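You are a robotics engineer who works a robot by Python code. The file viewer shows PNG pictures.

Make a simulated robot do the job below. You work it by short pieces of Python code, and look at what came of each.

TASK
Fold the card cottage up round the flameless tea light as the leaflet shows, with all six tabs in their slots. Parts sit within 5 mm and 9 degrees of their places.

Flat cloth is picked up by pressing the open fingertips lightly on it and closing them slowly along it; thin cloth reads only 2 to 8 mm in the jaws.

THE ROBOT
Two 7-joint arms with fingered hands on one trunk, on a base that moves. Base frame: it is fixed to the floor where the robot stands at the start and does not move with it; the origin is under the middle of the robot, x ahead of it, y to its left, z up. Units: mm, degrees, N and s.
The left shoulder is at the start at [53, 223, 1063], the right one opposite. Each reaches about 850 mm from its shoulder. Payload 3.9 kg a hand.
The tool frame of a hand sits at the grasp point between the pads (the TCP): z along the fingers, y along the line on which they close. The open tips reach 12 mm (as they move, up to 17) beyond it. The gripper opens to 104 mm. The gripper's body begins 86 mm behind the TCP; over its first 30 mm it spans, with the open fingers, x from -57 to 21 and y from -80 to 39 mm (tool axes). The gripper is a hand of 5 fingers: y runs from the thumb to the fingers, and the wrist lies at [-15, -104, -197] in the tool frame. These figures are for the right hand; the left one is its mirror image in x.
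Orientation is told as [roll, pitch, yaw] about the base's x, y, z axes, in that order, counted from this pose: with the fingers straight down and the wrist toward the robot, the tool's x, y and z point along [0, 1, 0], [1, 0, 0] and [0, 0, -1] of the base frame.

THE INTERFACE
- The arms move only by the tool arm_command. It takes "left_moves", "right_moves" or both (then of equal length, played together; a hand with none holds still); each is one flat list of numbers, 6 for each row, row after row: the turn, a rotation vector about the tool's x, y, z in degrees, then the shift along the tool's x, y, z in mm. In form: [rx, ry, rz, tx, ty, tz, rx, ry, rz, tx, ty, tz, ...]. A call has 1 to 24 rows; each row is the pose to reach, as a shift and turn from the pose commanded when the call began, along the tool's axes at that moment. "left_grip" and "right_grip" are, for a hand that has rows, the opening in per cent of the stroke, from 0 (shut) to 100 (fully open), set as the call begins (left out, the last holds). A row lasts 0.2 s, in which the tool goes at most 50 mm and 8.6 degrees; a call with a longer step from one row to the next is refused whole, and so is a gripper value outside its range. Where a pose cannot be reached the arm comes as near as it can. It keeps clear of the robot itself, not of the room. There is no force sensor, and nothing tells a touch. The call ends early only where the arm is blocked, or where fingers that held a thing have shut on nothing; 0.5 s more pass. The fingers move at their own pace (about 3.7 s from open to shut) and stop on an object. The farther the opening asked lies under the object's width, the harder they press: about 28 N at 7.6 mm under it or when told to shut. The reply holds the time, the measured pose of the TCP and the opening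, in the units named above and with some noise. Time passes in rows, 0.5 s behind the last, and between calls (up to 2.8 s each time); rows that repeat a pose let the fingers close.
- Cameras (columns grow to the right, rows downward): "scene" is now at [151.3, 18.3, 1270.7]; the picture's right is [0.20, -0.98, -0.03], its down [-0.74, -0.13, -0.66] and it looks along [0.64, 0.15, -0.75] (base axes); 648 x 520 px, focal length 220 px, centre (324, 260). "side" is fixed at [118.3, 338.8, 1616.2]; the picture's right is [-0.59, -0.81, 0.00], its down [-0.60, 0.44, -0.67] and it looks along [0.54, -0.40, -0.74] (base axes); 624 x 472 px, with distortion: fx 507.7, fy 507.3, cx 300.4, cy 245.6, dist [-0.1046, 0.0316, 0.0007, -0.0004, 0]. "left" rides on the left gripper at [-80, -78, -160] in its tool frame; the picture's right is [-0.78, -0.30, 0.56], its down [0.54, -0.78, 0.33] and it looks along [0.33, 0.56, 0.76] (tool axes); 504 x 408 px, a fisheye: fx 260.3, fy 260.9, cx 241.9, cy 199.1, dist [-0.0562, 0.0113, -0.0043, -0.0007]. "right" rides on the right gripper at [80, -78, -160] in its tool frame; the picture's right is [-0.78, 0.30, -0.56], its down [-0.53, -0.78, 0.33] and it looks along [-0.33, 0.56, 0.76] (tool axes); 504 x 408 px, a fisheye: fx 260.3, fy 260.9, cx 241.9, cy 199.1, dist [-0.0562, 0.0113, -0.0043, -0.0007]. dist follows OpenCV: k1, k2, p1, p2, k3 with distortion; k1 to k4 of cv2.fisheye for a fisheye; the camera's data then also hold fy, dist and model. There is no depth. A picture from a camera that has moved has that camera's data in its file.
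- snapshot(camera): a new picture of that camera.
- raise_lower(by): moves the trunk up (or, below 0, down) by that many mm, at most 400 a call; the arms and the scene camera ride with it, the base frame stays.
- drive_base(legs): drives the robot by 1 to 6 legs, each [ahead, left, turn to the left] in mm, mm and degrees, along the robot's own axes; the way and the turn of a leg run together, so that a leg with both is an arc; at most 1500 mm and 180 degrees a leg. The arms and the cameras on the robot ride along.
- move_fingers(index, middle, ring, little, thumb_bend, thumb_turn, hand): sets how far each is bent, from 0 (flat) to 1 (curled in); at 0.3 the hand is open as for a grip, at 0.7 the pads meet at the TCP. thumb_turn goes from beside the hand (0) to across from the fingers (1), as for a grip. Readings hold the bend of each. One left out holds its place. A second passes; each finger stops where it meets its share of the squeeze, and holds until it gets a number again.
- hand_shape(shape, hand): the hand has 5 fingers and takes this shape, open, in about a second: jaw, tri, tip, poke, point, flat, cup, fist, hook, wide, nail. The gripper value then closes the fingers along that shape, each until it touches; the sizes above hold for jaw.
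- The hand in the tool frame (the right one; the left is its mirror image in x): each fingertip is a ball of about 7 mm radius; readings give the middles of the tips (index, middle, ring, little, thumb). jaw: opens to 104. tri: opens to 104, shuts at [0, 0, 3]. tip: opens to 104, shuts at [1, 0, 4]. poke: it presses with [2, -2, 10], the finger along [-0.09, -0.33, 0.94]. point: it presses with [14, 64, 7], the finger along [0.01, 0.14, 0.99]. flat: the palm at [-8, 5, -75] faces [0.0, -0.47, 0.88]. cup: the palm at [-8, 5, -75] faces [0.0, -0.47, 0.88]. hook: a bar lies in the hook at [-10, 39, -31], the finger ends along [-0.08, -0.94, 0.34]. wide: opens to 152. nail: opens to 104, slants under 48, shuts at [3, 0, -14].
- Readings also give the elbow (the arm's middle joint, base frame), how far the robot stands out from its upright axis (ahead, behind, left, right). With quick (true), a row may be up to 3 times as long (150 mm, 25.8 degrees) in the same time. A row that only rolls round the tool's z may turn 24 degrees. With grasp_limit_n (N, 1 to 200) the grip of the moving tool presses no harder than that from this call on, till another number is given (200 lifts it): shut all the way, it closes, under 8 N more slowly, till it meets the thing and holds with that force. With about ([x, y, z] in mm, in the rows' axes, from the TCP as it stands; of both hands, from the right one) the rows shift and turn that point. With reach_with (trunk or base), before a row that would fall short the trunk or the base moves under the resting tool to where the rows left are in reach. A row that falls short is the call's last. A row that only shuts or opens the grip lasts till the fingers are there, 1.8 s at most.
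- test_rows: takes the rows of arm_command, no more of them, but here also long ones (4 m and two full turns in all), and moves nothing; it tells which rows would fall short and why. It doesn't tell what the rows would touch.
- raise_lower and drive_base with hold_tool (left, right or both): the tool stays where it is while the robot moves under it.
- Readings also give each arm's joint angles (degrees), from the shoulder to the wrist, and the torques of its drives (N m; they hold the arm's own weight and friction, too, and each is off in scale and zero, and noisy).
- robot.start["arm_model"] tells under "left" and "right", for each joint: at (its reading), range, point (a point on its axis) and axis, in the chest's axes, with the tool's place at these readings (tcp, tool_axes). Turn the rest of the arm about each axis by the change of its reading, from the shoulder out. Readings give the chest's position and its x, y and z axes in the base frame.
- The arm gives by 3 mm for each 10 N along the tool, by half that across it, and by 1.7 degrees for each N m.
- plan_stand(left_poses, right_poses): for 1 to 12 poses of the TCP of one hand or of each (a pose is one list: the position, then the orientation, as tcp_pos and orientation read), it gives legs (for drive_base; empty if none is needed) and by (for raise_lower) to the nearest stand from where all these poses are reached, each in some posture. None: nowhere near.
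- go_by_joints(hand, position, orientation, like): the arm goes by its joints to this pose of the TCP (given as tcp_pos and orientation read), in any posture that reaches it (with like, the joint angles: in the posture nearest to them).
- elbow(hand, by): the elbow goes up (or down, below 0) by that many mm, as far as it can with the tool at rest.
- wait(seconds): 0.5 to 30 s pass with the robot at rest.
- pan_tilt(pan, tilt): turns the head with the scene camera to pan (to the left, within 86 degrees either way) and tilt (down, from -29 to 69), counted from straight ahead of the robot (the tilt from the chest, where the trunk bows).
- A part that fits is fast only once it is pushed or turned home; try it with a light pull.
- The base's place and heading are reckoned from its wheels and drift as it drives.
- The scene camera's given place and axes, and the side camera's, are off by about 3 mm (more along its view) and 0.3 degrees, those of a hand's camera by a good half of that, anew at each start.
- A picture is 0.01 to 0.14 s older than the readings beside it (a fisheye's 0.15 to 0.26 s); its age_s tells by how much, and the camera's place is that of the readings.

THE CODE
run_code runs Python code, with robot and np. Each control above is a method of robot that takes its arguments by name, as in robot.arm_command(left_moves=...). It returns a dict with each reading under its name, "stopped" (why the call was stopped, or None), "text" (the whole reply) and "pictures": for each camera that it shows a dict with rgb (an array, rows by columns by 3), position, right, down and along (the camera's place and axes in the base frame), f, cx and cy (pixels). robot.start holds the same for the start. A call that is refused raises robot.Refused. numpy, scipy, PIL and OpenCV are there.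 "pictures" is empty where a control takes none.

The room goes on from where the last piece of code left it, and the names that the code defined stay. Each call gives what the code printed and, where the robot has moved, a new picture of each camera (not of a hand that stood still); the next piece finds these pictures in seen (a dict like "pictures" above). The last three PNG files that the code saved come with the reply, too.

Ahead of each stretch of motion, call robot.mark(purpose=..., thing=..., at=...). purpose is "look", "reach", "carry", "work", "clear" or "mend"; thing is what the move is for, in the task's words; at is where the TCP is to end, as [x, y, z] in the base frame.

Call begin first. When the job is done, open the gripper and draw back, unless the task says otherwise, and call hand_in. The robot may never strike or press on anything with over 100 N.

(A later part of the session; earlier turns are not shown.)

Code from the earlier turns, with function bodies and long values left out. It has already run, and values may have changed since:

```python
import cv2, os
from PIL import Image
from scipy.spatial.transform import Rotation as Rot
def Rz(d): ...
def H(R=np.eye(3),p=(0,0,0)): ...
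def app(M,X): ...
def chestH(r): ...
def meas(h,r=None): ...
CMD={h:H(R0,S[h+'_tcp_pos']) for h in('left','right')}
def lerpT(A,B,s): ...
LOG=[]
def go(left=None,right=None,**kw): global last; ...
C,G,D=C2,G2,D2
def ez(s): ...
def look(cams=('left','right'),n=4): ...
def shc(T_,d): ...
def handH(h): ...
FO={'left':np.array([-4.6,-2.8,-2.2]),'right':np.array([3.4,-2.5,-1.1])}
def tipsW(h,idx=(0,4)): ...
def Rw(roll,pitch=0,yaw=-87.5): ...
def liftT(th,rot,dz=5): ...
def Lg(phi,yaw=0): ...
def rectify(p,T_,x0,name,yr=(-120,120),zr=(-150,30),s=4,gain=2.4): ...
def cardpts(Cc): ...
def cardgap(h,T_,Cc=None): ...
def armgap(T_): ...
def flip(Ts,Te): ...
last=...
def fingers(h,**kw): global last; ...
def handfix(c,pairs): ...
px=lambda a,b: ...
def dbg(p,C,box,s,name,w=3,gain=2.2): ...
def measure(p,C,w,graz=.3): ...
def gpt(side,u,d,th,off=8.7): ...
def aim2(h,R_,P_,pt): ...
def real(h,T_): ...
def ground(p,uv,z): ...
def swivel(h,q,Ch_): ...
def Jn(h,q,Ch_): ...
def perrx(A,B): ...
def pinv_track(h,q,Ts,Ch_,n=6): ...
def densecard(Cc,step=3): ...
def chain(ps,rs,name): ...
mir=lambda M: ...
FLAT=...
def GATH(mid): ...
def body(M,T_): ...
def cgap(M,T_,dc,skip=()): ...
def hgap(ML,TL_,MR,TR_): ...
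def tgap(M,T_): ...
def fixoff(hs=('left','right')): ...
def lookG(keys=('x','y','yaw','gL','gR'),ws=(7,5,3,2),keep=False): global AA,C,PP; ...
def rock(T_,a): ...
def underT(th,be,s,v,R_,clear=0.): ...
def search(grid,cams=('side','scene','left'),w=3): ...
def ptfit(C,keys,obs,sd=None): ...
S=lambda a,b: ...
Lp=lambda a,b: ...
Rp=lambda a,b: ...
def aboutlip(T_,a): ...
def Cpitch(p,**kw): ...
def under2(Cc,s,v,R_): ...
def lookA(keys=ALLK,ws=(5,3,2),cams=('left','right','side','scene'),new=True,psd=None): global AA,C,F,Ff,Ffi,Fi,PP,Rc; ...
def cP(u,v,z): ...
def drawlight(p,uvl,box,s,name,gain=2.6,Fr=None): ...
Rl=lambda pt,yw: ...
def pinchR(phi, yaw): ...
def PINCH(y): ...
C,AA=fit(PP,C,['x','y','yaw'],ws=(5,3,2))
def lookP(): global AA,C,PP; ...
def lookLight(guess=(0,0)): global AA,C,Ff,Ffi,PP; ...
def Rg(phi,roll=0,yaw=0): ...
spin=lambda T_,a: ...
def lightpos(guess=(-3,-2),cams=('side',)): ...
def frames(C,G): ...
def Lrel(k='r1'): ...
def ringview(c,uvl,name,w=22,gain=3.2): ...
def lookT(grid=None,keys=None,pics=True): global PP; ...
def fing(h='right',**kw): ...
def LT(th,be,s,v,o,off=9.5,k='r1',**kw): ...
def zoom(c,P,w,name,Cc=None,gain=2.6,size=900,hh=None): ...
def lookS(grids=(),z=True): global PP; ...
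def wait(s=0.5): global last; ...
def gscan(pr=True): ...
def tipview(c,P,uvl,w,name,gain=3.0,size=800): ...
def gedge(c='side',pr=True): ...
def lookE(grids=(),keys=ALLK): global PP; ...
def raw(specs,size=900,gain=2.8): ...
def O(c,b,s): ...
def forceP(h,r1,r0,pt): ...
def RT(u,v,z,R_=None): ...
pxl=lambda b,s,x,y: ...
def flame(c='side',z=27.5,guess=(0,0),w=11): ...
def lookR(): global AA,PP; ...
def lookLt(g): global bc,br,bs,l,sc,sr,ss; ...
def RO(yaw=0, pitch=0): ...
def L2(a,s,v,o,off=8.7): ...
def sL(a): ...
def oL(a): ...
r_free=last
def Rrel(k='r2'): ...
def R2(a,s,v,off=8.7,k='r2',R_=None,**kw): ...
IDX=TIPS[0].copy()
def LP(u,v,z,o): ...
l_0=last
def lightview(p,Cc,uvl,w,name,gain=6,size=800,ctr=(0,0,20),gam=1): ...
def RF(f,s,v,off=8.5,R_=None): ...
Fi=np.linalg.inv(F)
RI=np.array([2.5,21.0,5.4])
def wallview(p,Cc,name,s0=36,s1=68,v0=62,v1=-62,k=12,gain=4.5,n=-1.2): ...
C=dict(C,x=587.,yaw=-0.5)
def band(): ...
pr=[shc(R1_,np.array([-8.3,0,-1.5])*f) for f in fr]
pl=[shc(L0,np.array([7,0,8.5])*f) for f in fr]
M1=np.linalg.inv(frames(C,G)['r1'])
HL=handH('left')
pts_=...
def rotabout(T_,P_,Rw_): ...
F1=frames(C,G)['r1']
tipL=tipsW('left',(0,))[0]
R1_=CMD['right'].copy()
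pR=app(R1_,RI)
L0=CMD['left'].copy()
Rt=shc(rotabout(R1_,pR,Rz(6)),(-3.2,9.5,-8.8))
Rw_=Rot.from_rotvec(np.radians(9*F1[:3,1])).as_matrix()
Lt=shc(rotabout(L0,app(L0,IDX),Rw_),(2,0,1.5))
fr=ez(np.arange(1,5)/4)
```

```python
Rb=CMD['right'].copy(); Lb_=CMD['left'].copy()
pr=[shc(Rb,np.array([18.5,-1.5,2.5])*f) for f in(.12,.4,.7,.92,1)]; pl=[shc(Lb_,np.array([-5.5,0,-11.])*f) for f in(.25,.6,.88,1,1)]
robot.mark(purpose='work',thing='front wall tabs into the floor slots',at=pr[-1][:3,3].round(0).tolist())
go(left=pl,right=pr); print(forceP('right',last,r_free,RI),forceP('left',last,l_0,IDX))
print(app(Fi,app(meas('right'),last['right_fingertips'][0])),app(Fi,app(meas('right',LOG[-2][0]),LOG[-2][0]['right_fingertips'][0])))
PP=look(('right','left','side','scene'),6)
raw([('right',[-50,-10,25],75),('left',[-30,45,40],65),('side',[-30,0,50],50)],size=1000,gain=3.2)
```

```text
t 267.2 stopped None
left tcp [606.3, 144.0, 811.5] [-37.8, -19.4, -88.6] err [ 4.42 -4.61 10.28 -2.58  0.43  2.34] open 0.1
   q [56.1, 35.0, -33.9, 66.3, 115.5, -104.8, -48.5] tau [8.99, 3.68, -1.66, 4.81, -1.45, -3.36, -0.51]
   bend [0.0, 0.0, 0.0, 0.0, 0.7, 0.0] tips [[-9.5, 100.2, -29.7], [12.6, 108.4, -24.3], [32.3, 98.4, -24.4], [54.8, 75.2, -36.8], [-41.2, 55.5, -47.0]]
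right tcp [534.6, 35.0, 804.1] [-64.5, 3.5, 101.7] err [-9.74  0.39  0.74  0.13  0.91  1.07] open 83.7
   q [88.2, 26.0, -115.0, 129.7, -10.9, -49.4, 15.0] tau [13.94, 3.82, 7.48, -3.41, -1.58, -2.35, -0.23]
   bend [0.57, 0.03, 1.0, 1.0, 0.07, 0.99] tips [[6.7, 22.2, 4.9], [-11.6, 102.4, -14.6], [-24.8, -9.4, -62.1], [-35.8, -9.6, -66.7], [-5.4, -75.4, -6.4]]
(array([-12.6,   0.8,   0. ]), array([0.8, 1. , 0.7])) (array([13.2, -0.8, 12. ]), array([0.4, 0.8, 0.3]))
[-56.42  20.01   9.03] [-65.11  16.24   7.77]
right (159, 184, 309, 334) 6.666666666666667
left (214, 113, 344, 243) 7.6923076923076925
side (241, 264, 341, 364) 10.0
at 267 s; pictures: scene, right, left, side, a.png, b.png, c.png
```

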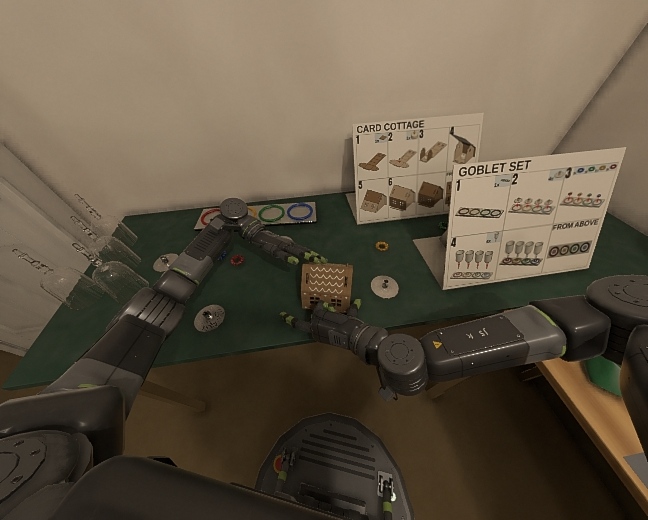

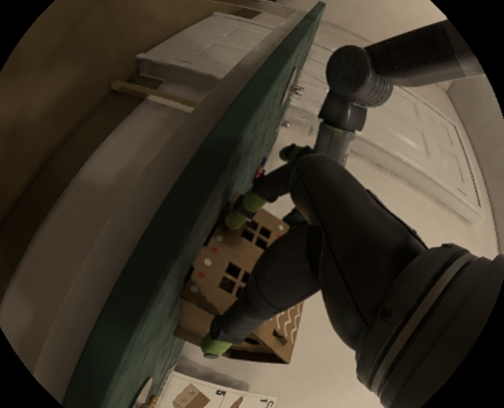

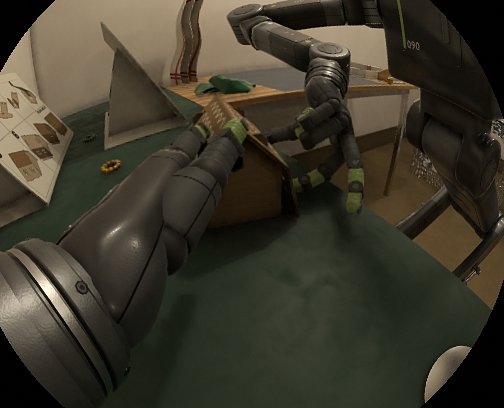

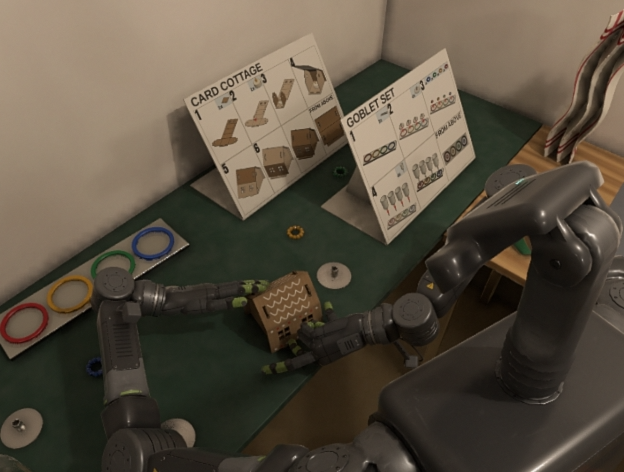

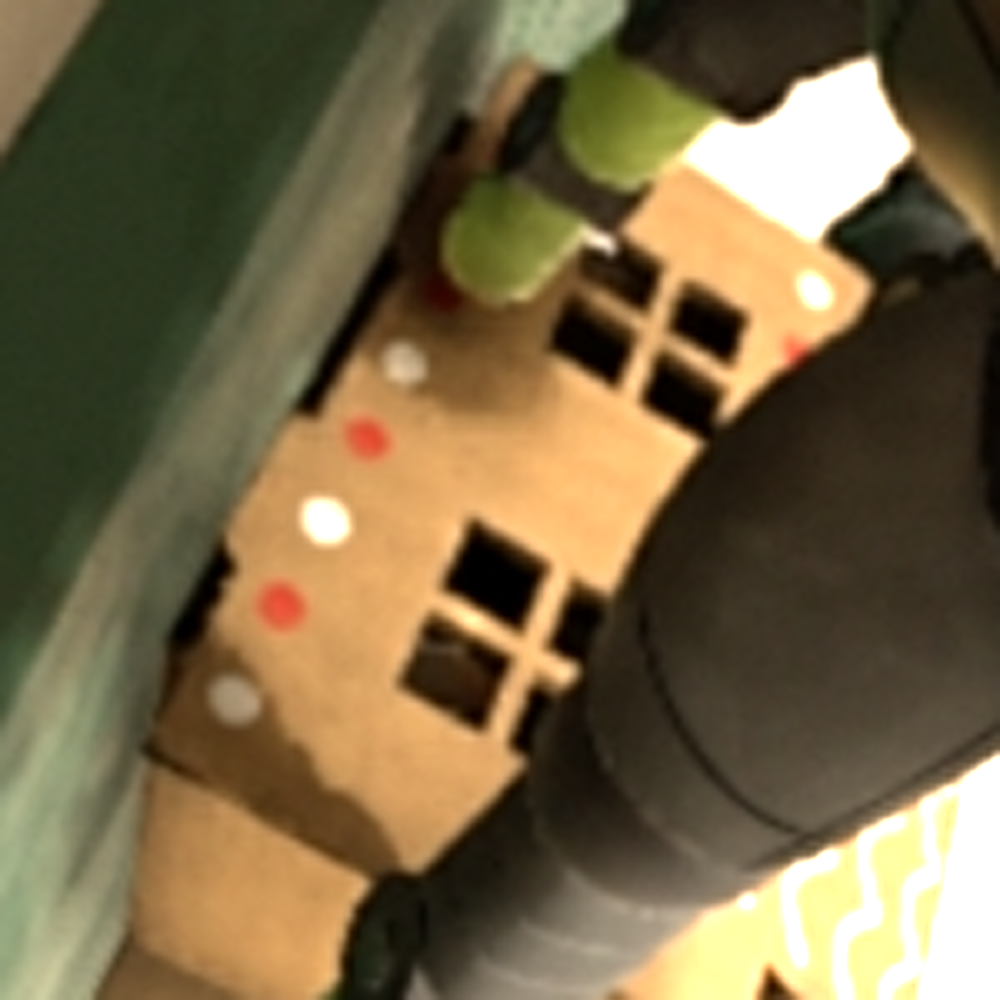

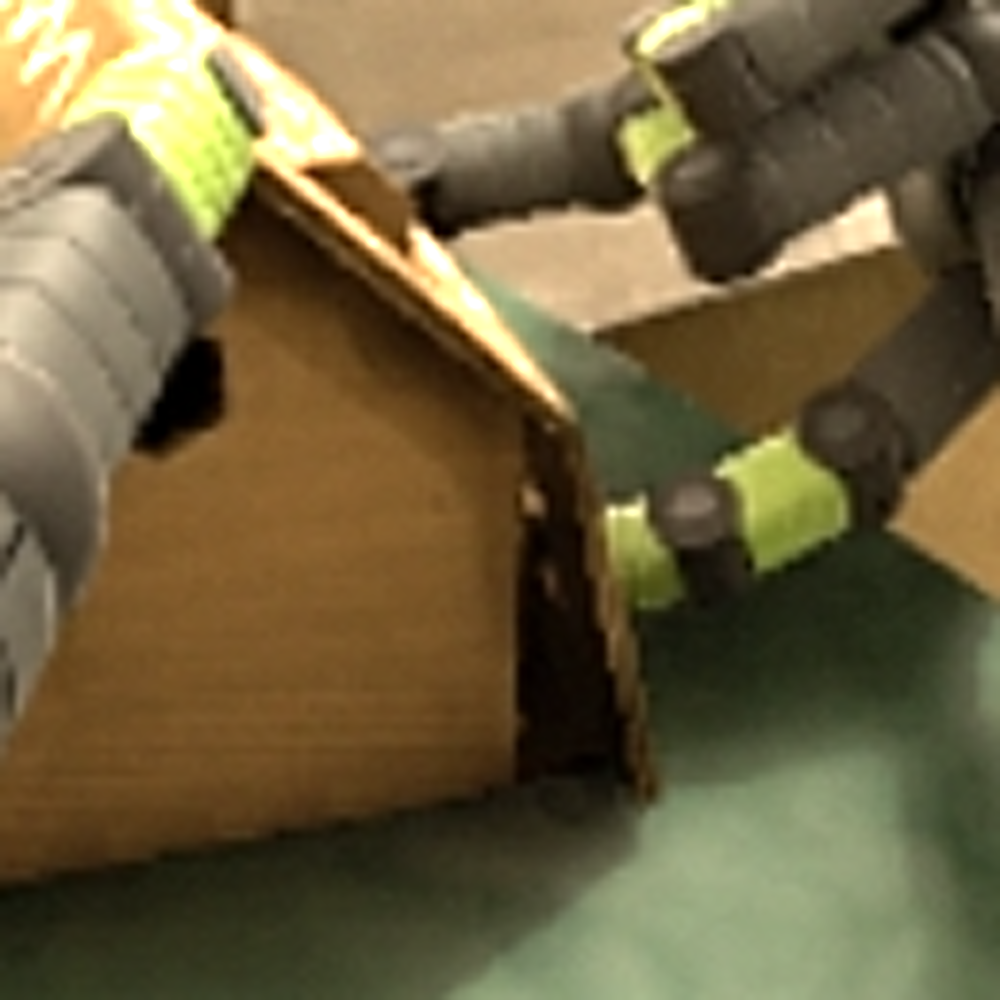

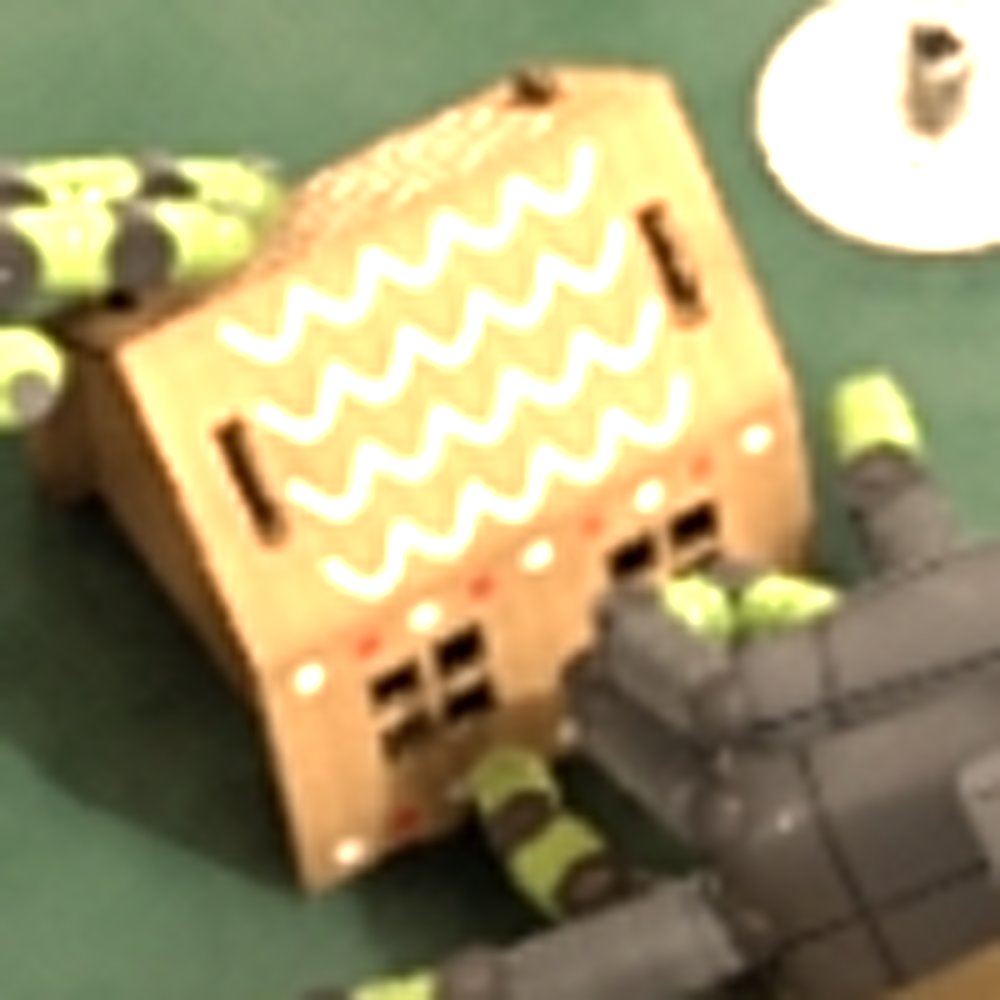

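```python
C=dict(C,x=594.,y=36.,yaw=-2.5)
lookA(('r2','front','x','y','yaw'),new=False,ws=(7,5,3,2),psd={'r2':.7,'front':1.5}); Lrel('r1'); Rrel('front')
```

```text
{'r2': (90.4, 0.3), 'front': (31.7, 0.6), 'x': (593.1, 0.4), 'y': (36.9, 0.3), 'yaw': (-3.4, 0.1)} {'right': 82, 'left': 34, 'side': 97, 'scene': 87} rms 0.28
left [ 3.7 -5.2 11.6 -2.6  0.6  2.2] idx/mid/thumb in floor [[21.2, 27.5, 91.6], [36.3, 15.0, 77.5], [2.5, 79.3, 108.0]]
right [-10.5   5.2   6.5   0.1   0.7   1.1] idx/mid/thumb in floor [[-65.2, 17.5, 12.4], [-95.9, 93.7, 32.2], [-45.0, -77.0, 34.2]]
L tips in r1 [[38.5, 27.5, -6.1], [17.9, 15.0, -6.9], [-3.2, 21.6, -7.3], [63.3, 79.3, -4.4]]
R idx in front cam [51.3 17.5 -9.9] cmd [48.2 15.8  5.1]
at 267 s; pictures: a.png, b.png, c.png
```

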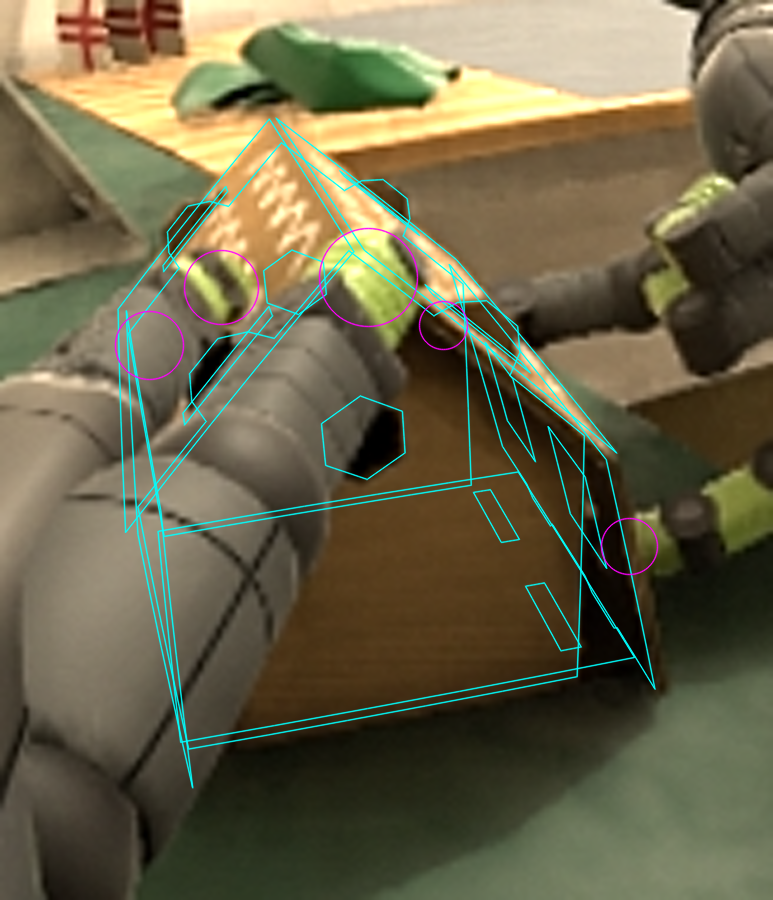

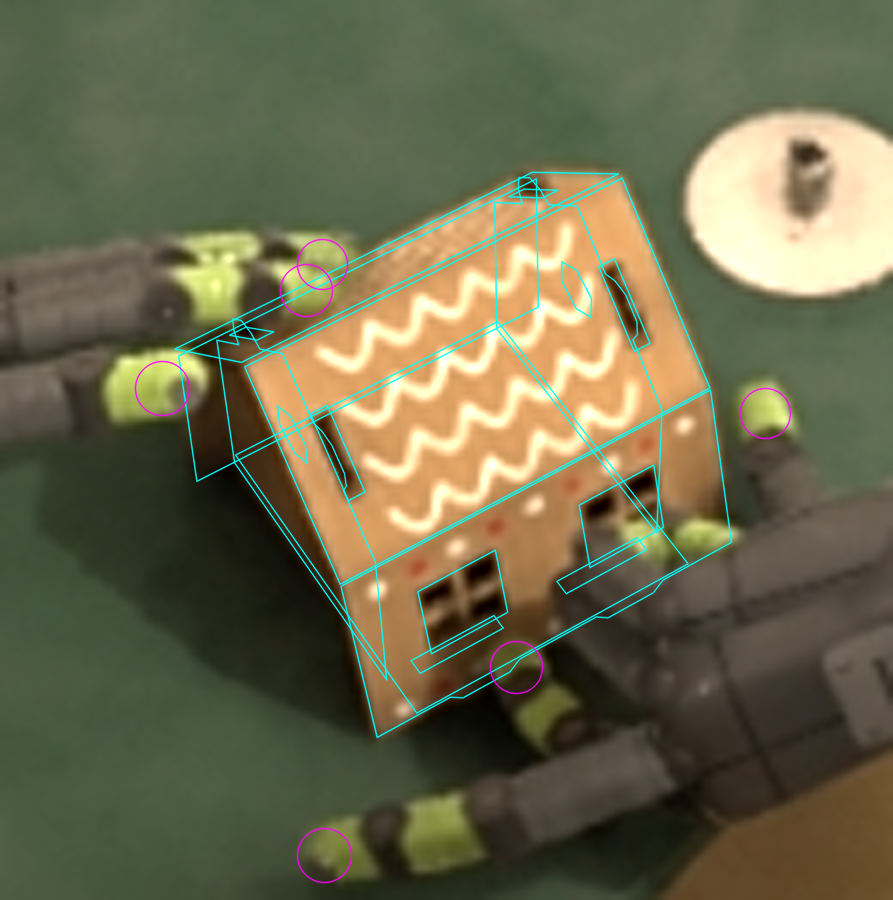

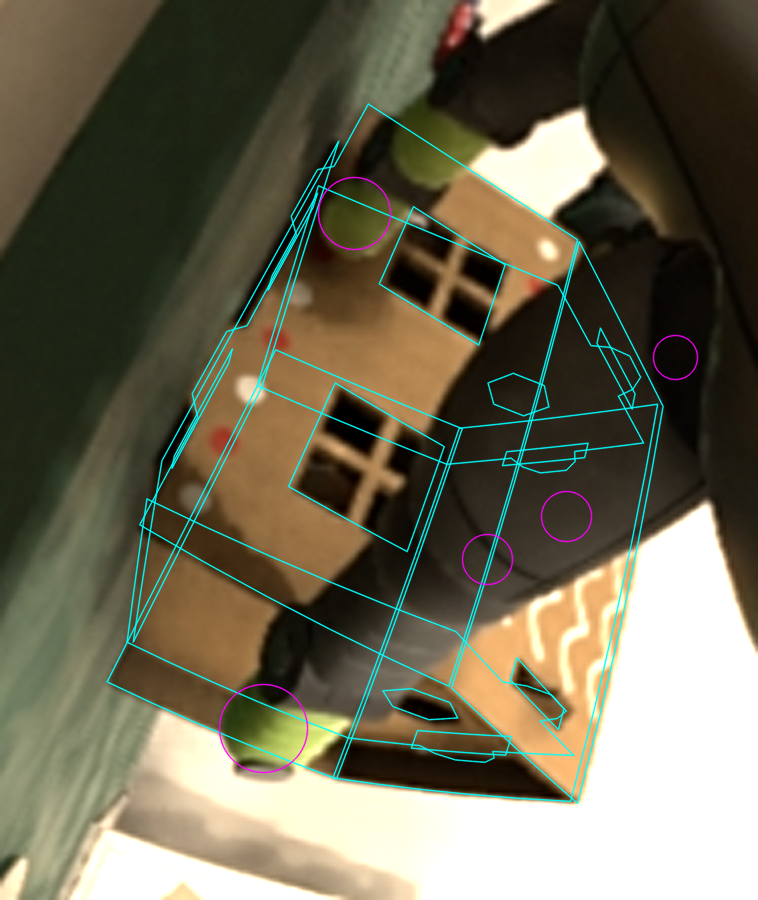

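```python
Rb2=CMD['right'].copy(); Lb2=CMD['left'].copy()
pr=[shc(Rb2,np.array([9.5,-2,1.5])*f) for f in(.25,.65,.92,1)]; pl=[shc(Lb2,np.array([-8,3,-6.])*f) for f in(.3,.7,.95,1)]
robot.mark(purpose='work',thing='front wall tabs into the floor slots',at=pr[-1][:3,3].round(0).tolist())
go(left=pl,right=pr); print(forceP('right',last,r_free,RI),forceP('left',last,l_0,IDX))
print(app(Fi,app(meas('right'),last['right_fingertips'][0])),app(Fi,app(meas('right',LOG[-2][0]),LOG[-2][0]['right_fingertips'][0])))
PP=look(('right','left','side','scene'),6)
raw([('right',[-50,-10,25],75),('left',[-30,45,40],65),('side',[-30,0,50],50)],size=1000,gain=3.2)
```

```text
t 268.5 stopped None
left tcp [603.2, 146.6, 811.9] [-38.3, -20.4, -86.5] err [ 9.13 -5.48 16.68 -3.59  0.83  4.28] open 0.1
   q [54.3, 36.0, -32.6, 67.6, 116.6, -103.3, -48.0] tau [2.77, 3.69, -5.76, 5.88, -2.85, -5.84, -0.89]
   bend [0.0, 0.0, 0.01, 0.0, 0.7, 0.0] tips [[-10.7, 100.6, -28.9], [11.2, 109.1, -23.1], [33.3, 96.5, -24.0], [54.8, 75.2, -36.8], [-41.2, 55.5, -47.0]]
right tcp [538.3, 33.2, 803.3] [-63.9, 3.2, 102.8] err [-15.4    1.15  -1.56   0.29   1.56   2.14] open 86.5
   q [89.8, 26.7, -115.5, 129.3, -10.3, -46.6, 15.9] tau [16.63, 6.2, 9.31, -7.67, -2.02, -4.21, -0.52]
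   bend [0.55, 0.03, 1.0, 1.0, 0.07, 0.99] tips [[7.8, 24.9, 5.9], [-11.6, 102.4, -14.6], [-24.8, -9.4, -62.1], [-35.8, -9.6, -66.7], [-5.4, -75.4, -6.4]]
(array([-21.6,   0.3,  -0.4]), array([0.8, 1. , 0.7])) (array([22.8,  0.9, 19. ]), array([0.4, 0.8, 0.3]))
[-59.52  16.93   6.75] [-62.49  15.94   9.03]
right (161, 180, 311, 330) 6.666666666666667
left (205, 115, 335, 245) 7.6923076923076925
side (239, 263, 339, 363) 10.0
at 269 s; pictures: scene, side, a.png, b.png, c.png
```

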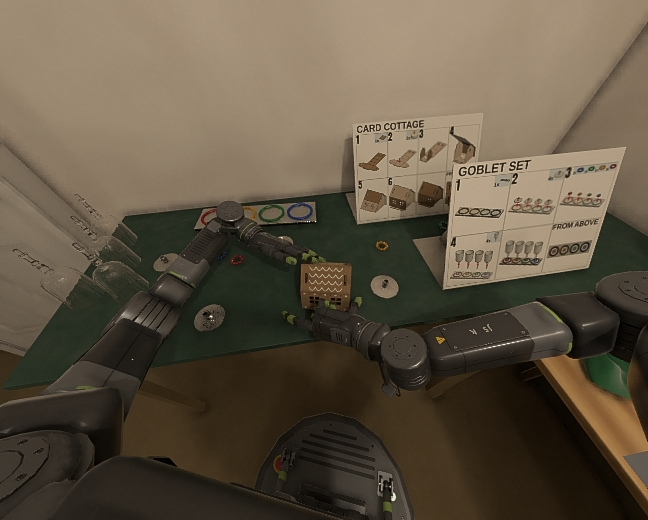

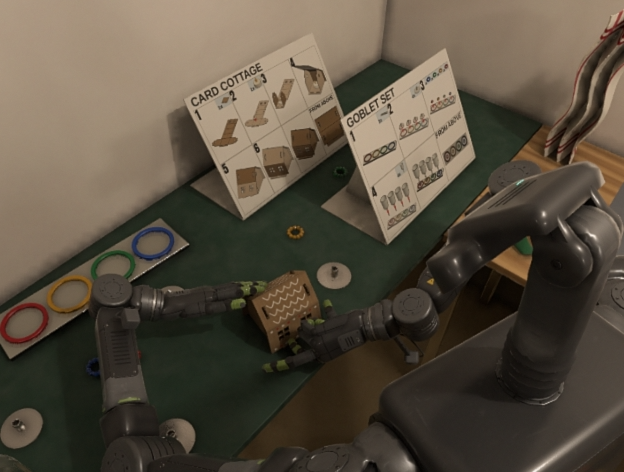

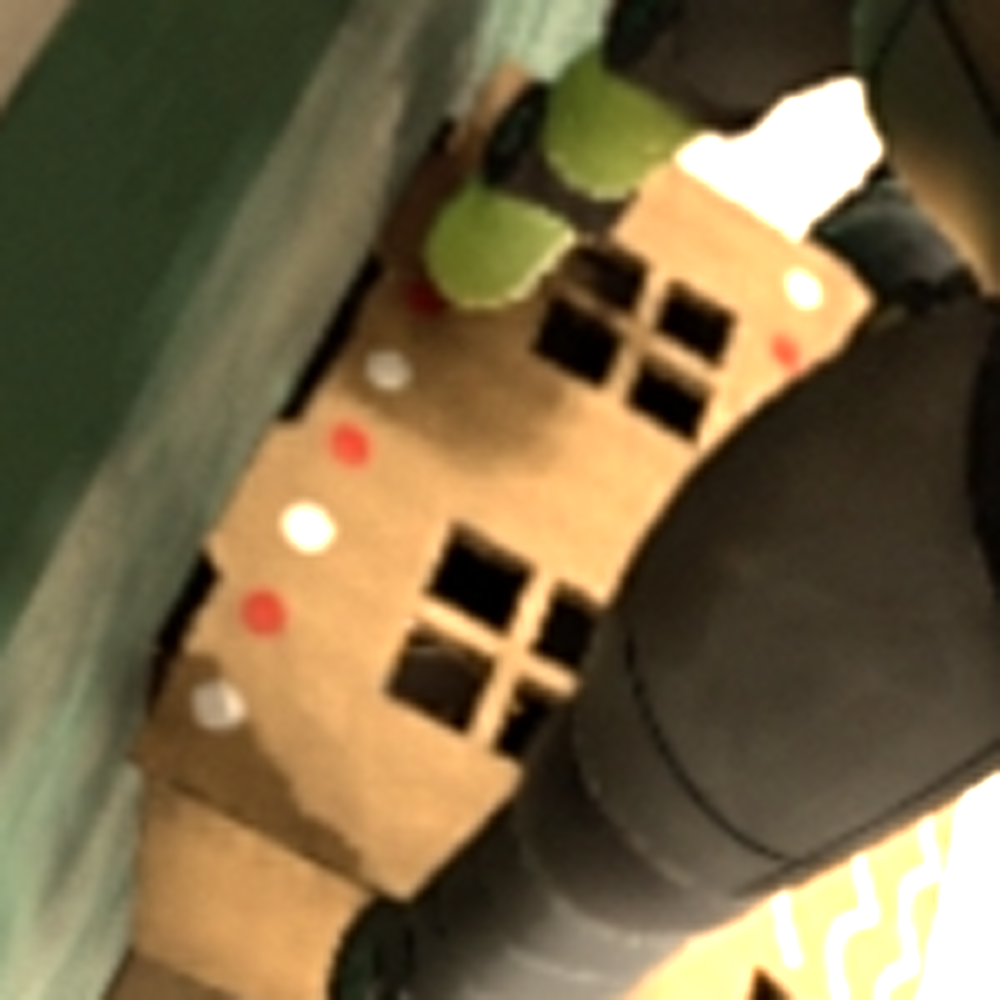

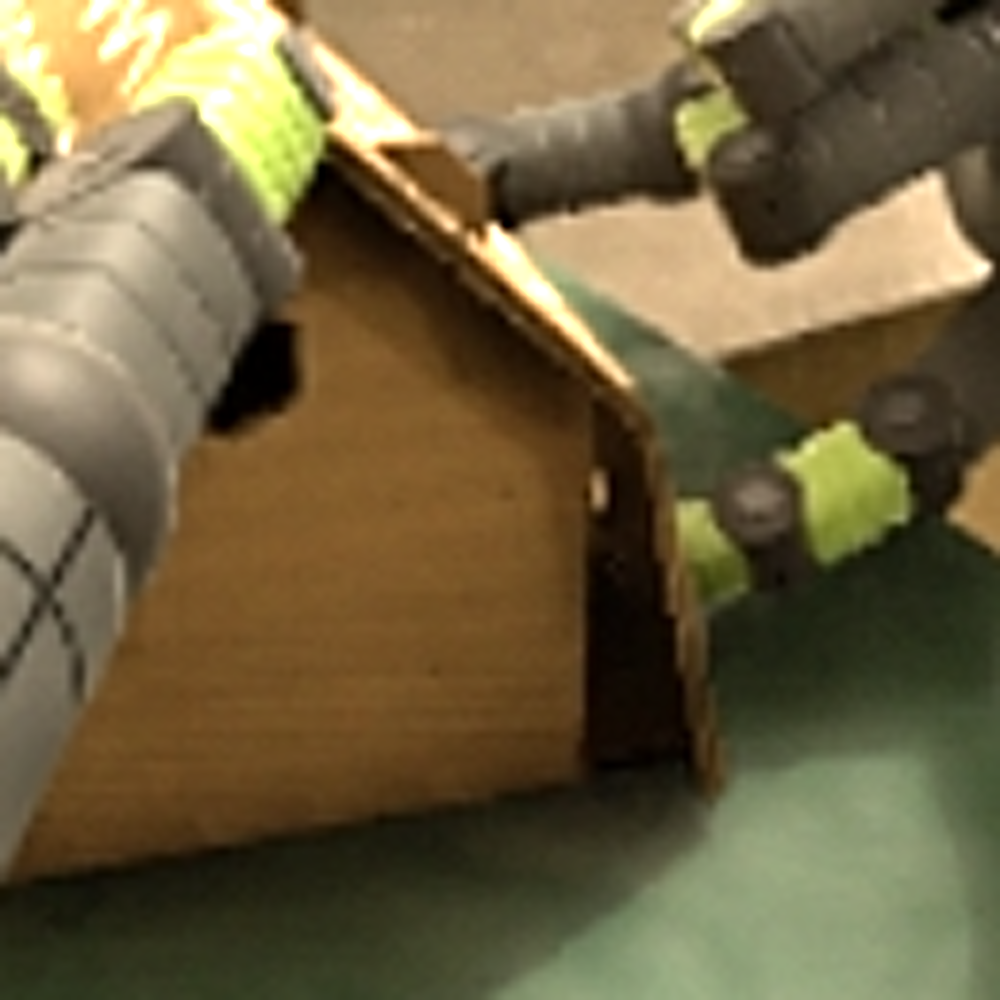

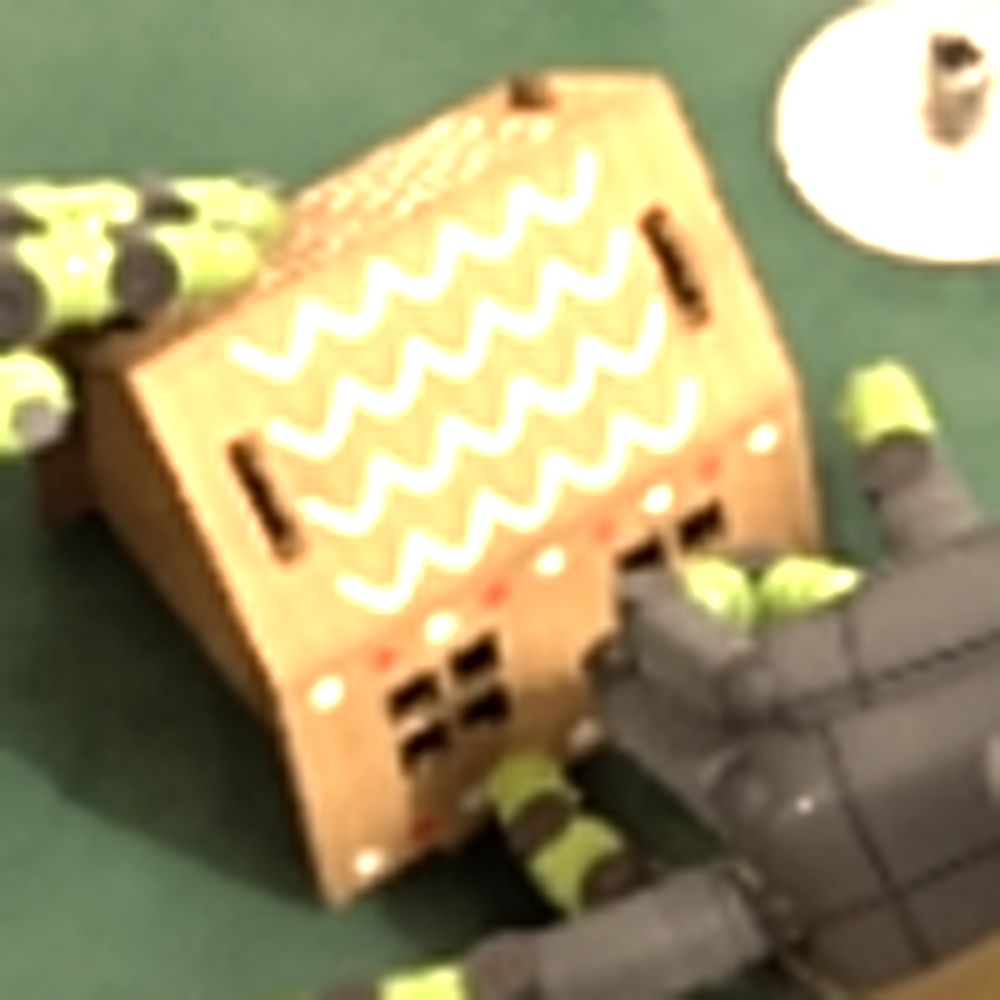

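```python
PP.update(look(('right','left'),16))
C=dict(C,x=594.5)
lookA(('r2','front','x','y','yaw'),new=False,ws=(5,3,2),psd={'r2':.7,'front':1.5}); Lrel('r1'); Rrel('front'); band()
print(app(Fi,np.array(AA['right']['position'])))
PP22=dict(PP); AA22=dict(AA); C22=dict(C)
```

```text
{'r2': (90.7, 0.3), 'front': (31.9, 0.6), 'x': (594.7, 0.4), 'y': (39.4, 0.3), 'yaw': (-1.0, 0.1)} {'right': 80, 'left': 33, 'side': 96, 'scene': 90} rms 0.28
left [ 9.3 -5.9 16.1 -3.6  1.   4.1] idx/mid/thumb in floor [[20.2, 28.0, 91.7], [34.8, 14.7, 77.6], [3.5, 80.7, 107.0]]
right [-16.7   5.7   6.    0.3   1.4   2.1] idx/mid/thumb in floor [[-63.5, 18.2, 11.9], [-92.0, 92.4, 33.9], [-44.9, -79.3, 34.7]]
L tips in r1 [[39.2, 28.0, -5.4], [19.0, 14.7, -5.9], [-5.0, 23.4, -6.4], [61.9, 80.7, -4.3]]
R idx in front cam [51.1 18.2 -9. ] cmd [44.8 12.9 12.4]
(37, 42) 60.32 60.9 0.58
(2, 10) 58.97 61.45 2.48
(-10, -2) 58.89 61.41 2.53
(-42, -36) 58.73 61.38 2.65
[-212.79 -123.3    27.14]
at 269 s; pictures: a.png, b.png, c.png
```

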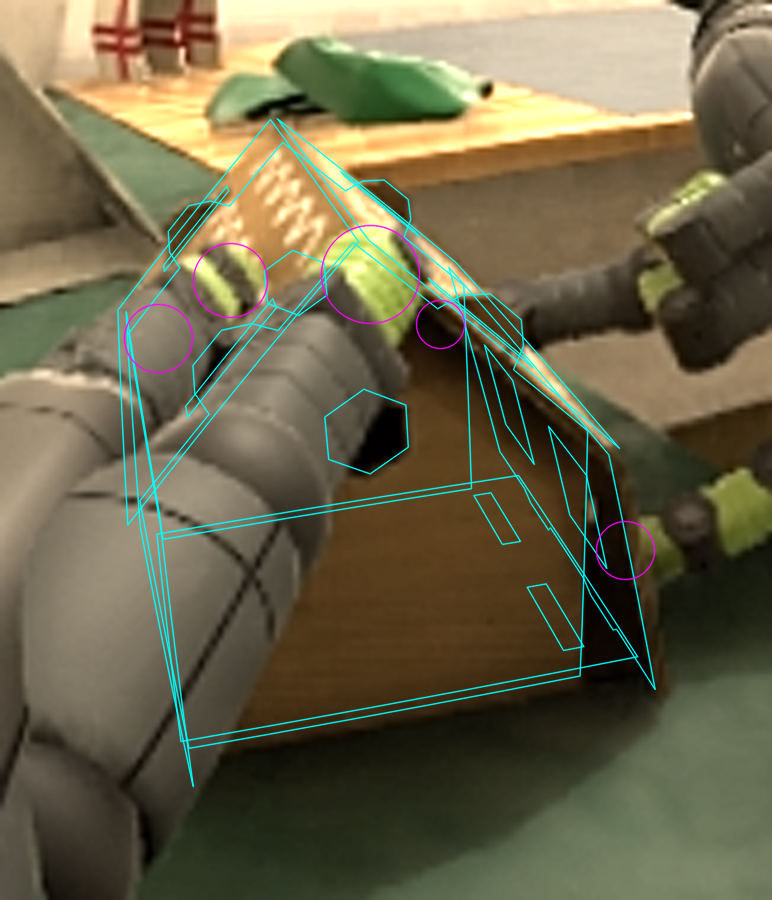

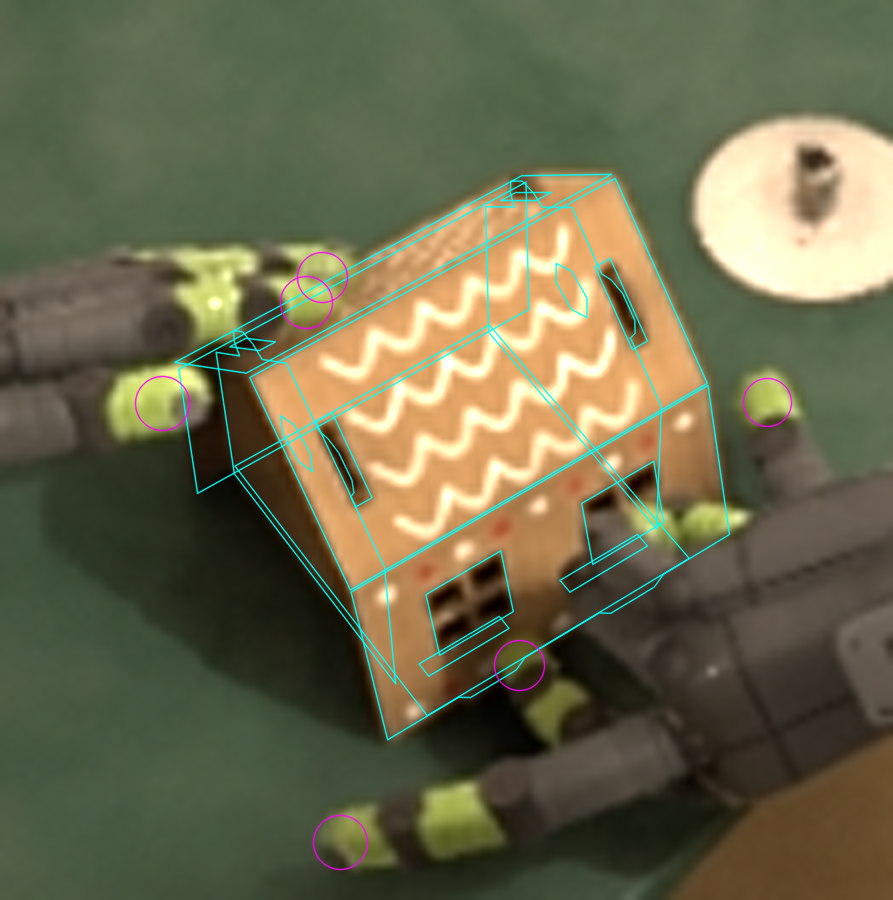

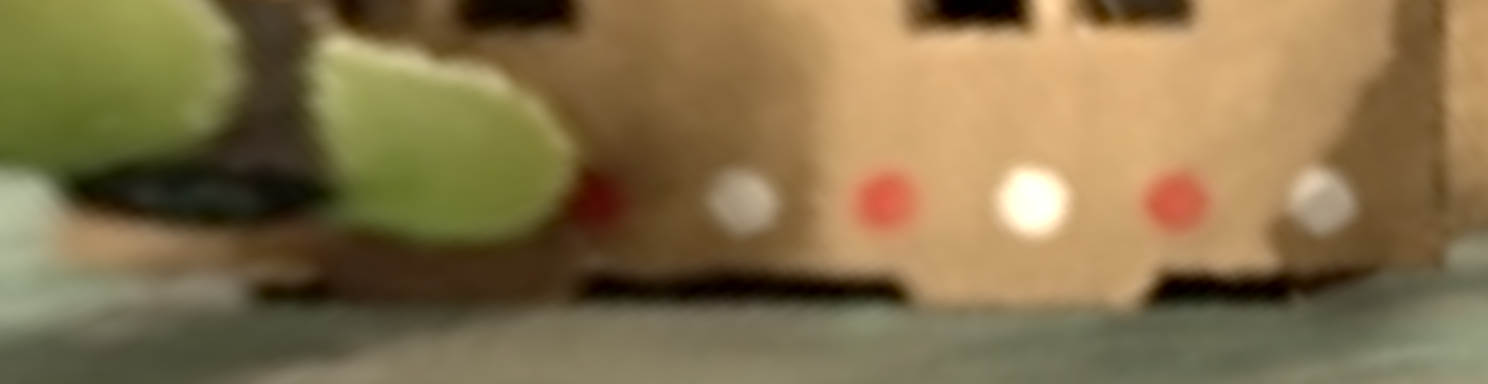

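```python
Rn=CMD['right'].copy(); Ln=CMD['left'].copy()
Rm=shc(Rb,(5.5,0,0)); Lm=shc(Lb_,(7.5,0,2))
pr=[lerpT(Rn,Rm,f) for f in(.15,.45,.75,1)]+[shc(Rm,d) for d in((-5,0,1),(-12,0,3),(-20,0,6),(-25,0,8),(-27,0,9))]
pl=[lerpT(Ln,Lm,f) for f in(.17,.48,.78,1)]+[shc(Lm,d) for d in((1,0,1),(2.5,0,2.5),(5,0,5),(10,0,9),(13,0,11))]
robot.mark(purpose='mend',thing='front wall tabs caught on the floor lip',at=pr[-1][:3,3].round(0).tolist())
go(left=pl,right=pr); print(forceP('right',last,r_free,RI),forceP('left',last,l_0,IDX)); r_free=last; l_0=last
PP=look(('right','left','side','scene'),16)
C=dict(C,front=12.)
lookA(('r2','front','x','y','yaw'),new=False,ws=(7,5,3,2),psd={'r2':2,'front':4}); Lrel('r1'); Rrel('front')
```

```text
t 270.8 stopped None
left tcp [627.2, 147.9, 828.5] [-37.4, -17.2, -90.9] err [-0.67 -0.56  3.28 -0.37  0.06  0.17] open 96.1
   q [63.6, 33.8, -40.1, 60.0, 116.5, -107.1, -50.2] tau [18.8, 3.5, 4.23, 3.93, 1.12, -0.08, -0.13]
   bend [0.08, 0.01, 0.0, 0.0, 0.32, 0.0] tips [[-9.8, 87.4, -15.9], [10.7, 105.3, -19.7], [32.6, 97.9, -23.2], [54.8, 75.2, -36.8], [-40.8, 57.7, -47.2]]
right tcp [505.3, 34.8, 811.4] [-65.6, 3.7, 100.4] err [ 1.   -0.96  1.54  0.14 -0.21 -0.16] open 82.9
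   q [86.0, 24.8, -115.5, 135.4, -12.7, -58.3, 13.5] tau [8.85, -1.03, 4.81, 2.36, -0.96, 0.15, 0.21]
   bend [0.58, 0.03, 1.0, 1.0, 0.07, 0.99] tips [[6.3, 21.7, 4.7], [-11.6, 102.4, -14.6], [-24.8, -9.4, -62.1], [-35.8, -9.6, -66.7], [-5.4, -75.4, -6.4]]
(array([-0.2, -2.2,  0.6]), array([0.7, 0.9, 0.6])) (array([ 0.8,  0.8, -0.4]), array([0.5, 0.8, 0.3]))
{'r2': (91.0, 0.6), 'front': (14.8, 0.9), 'x': (591.6, 0.4), 'y': (45.3, 0.2), 'yaw': (3.6, 0.1)} {'right': 71, 'left': 54, 'side': 109, 'scene': 85} rms 0.21
left [-0.  -4.   3.2 -0.3  0.3 -0. ] idx/mid/thumb in floor [[36.0, 23.0, 89.9], [53.0, 1.7, 86.1], [33.9, 64.6, 122.9]]
right [ 0.5  3.   7.  -0.  -0.3 -0.2] idx/mid/thumb in floor [[-90.0, 17.2, 19.7], [-109.8, 97.5, 38.4], [-83.9, -78.6, 41.4]]
L tips in r1 [[26.8, 23.0, -15.4], [12.2, 1.7, -24.7], [-10.5, 4.1, -30.0], [51.7, 64.6, -37.1]]
R idx in front cam [ 57.6  17.2 -21.1] cmd [ 57.   16.9 -17.4]
at 271 s; pictures: scene, right, left, side, a.png, b.png, c.png
```

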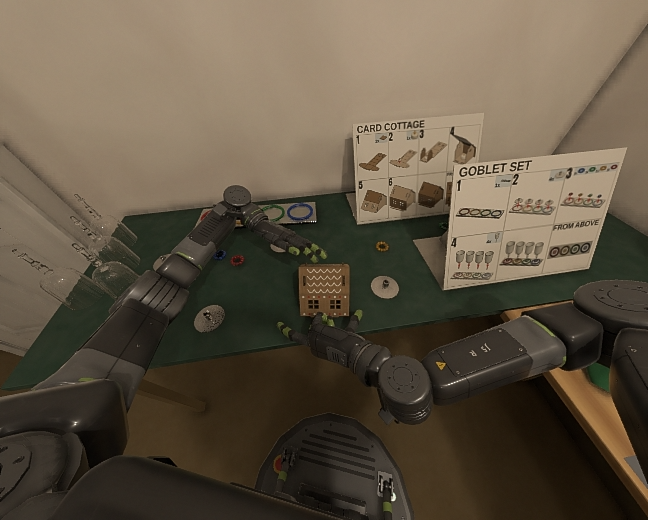

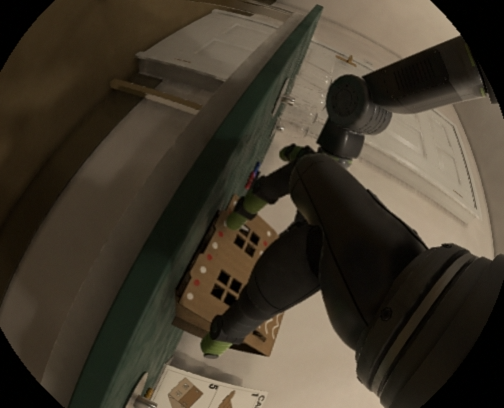

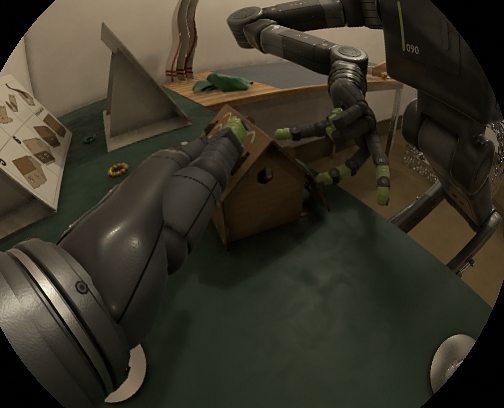

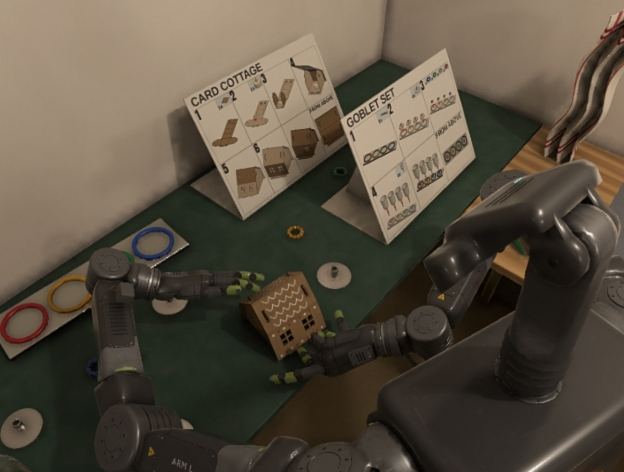

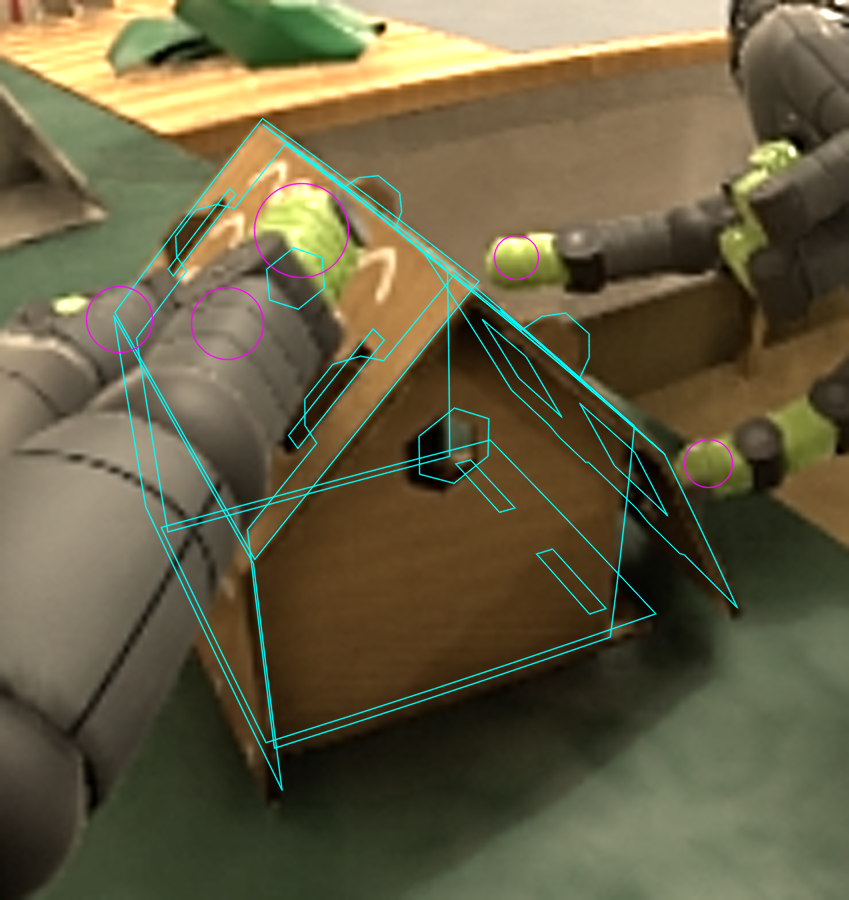

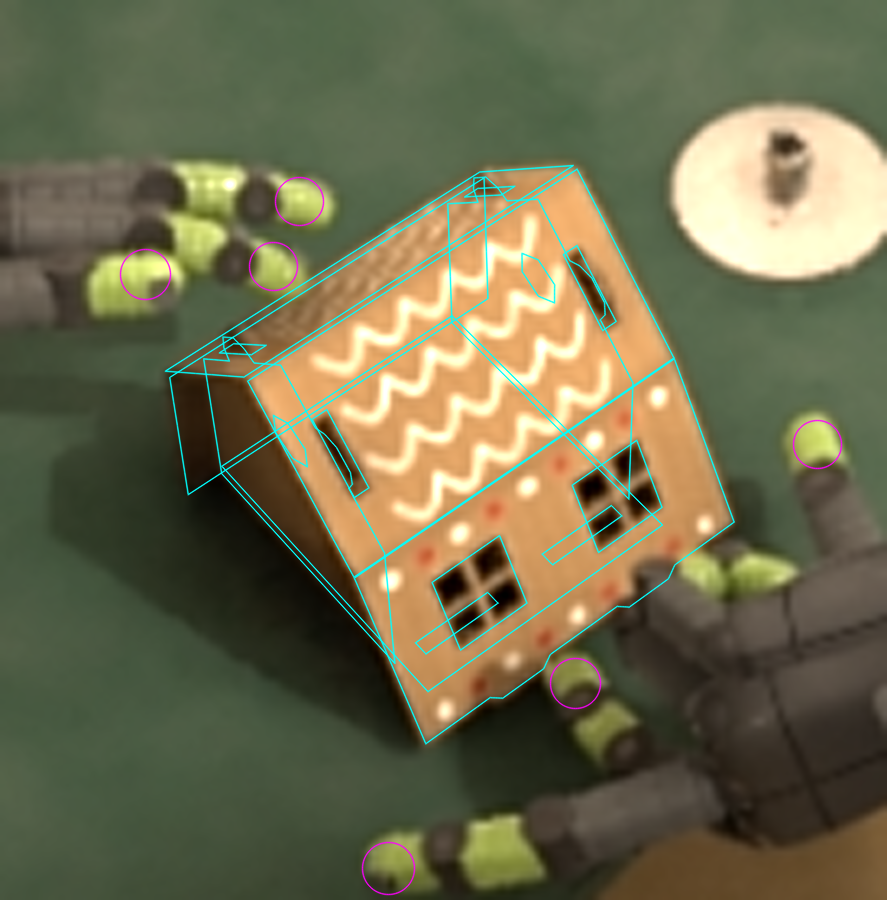

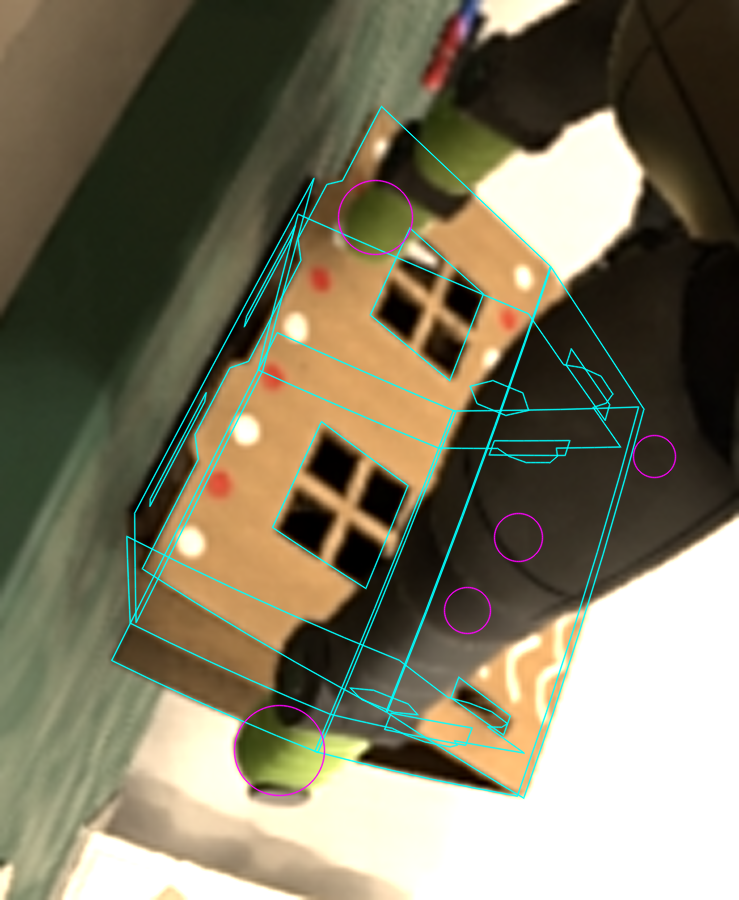

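```python
PP=look(('right','left','side','scene'),32); PPfree=dict(PP); Cfree=dict(C)
def rawg(c,b,s,name,gain=3.,gam=.7,P_=None):
    a=(P_ or PP)[c]['rgb'][b[1]:b[3],b[0]:b[2]].astype(np.float32); a=cv2.resize(a,None,fx=s,fy=s,interpolation=cv2.INTER_LANCZOS4)
    Image.fromarray((255*np.clip(a*gain/255,0,1)**gam).astype(np.uint8)).save(name)
rawg('left',(195,95,345,260),8,'a.png',2.6,.65); rawg('right',(160,185,300,365),7,'b.png',2.2,.65)
```

```text
at 271 s; pictures: a.png, b.png
```

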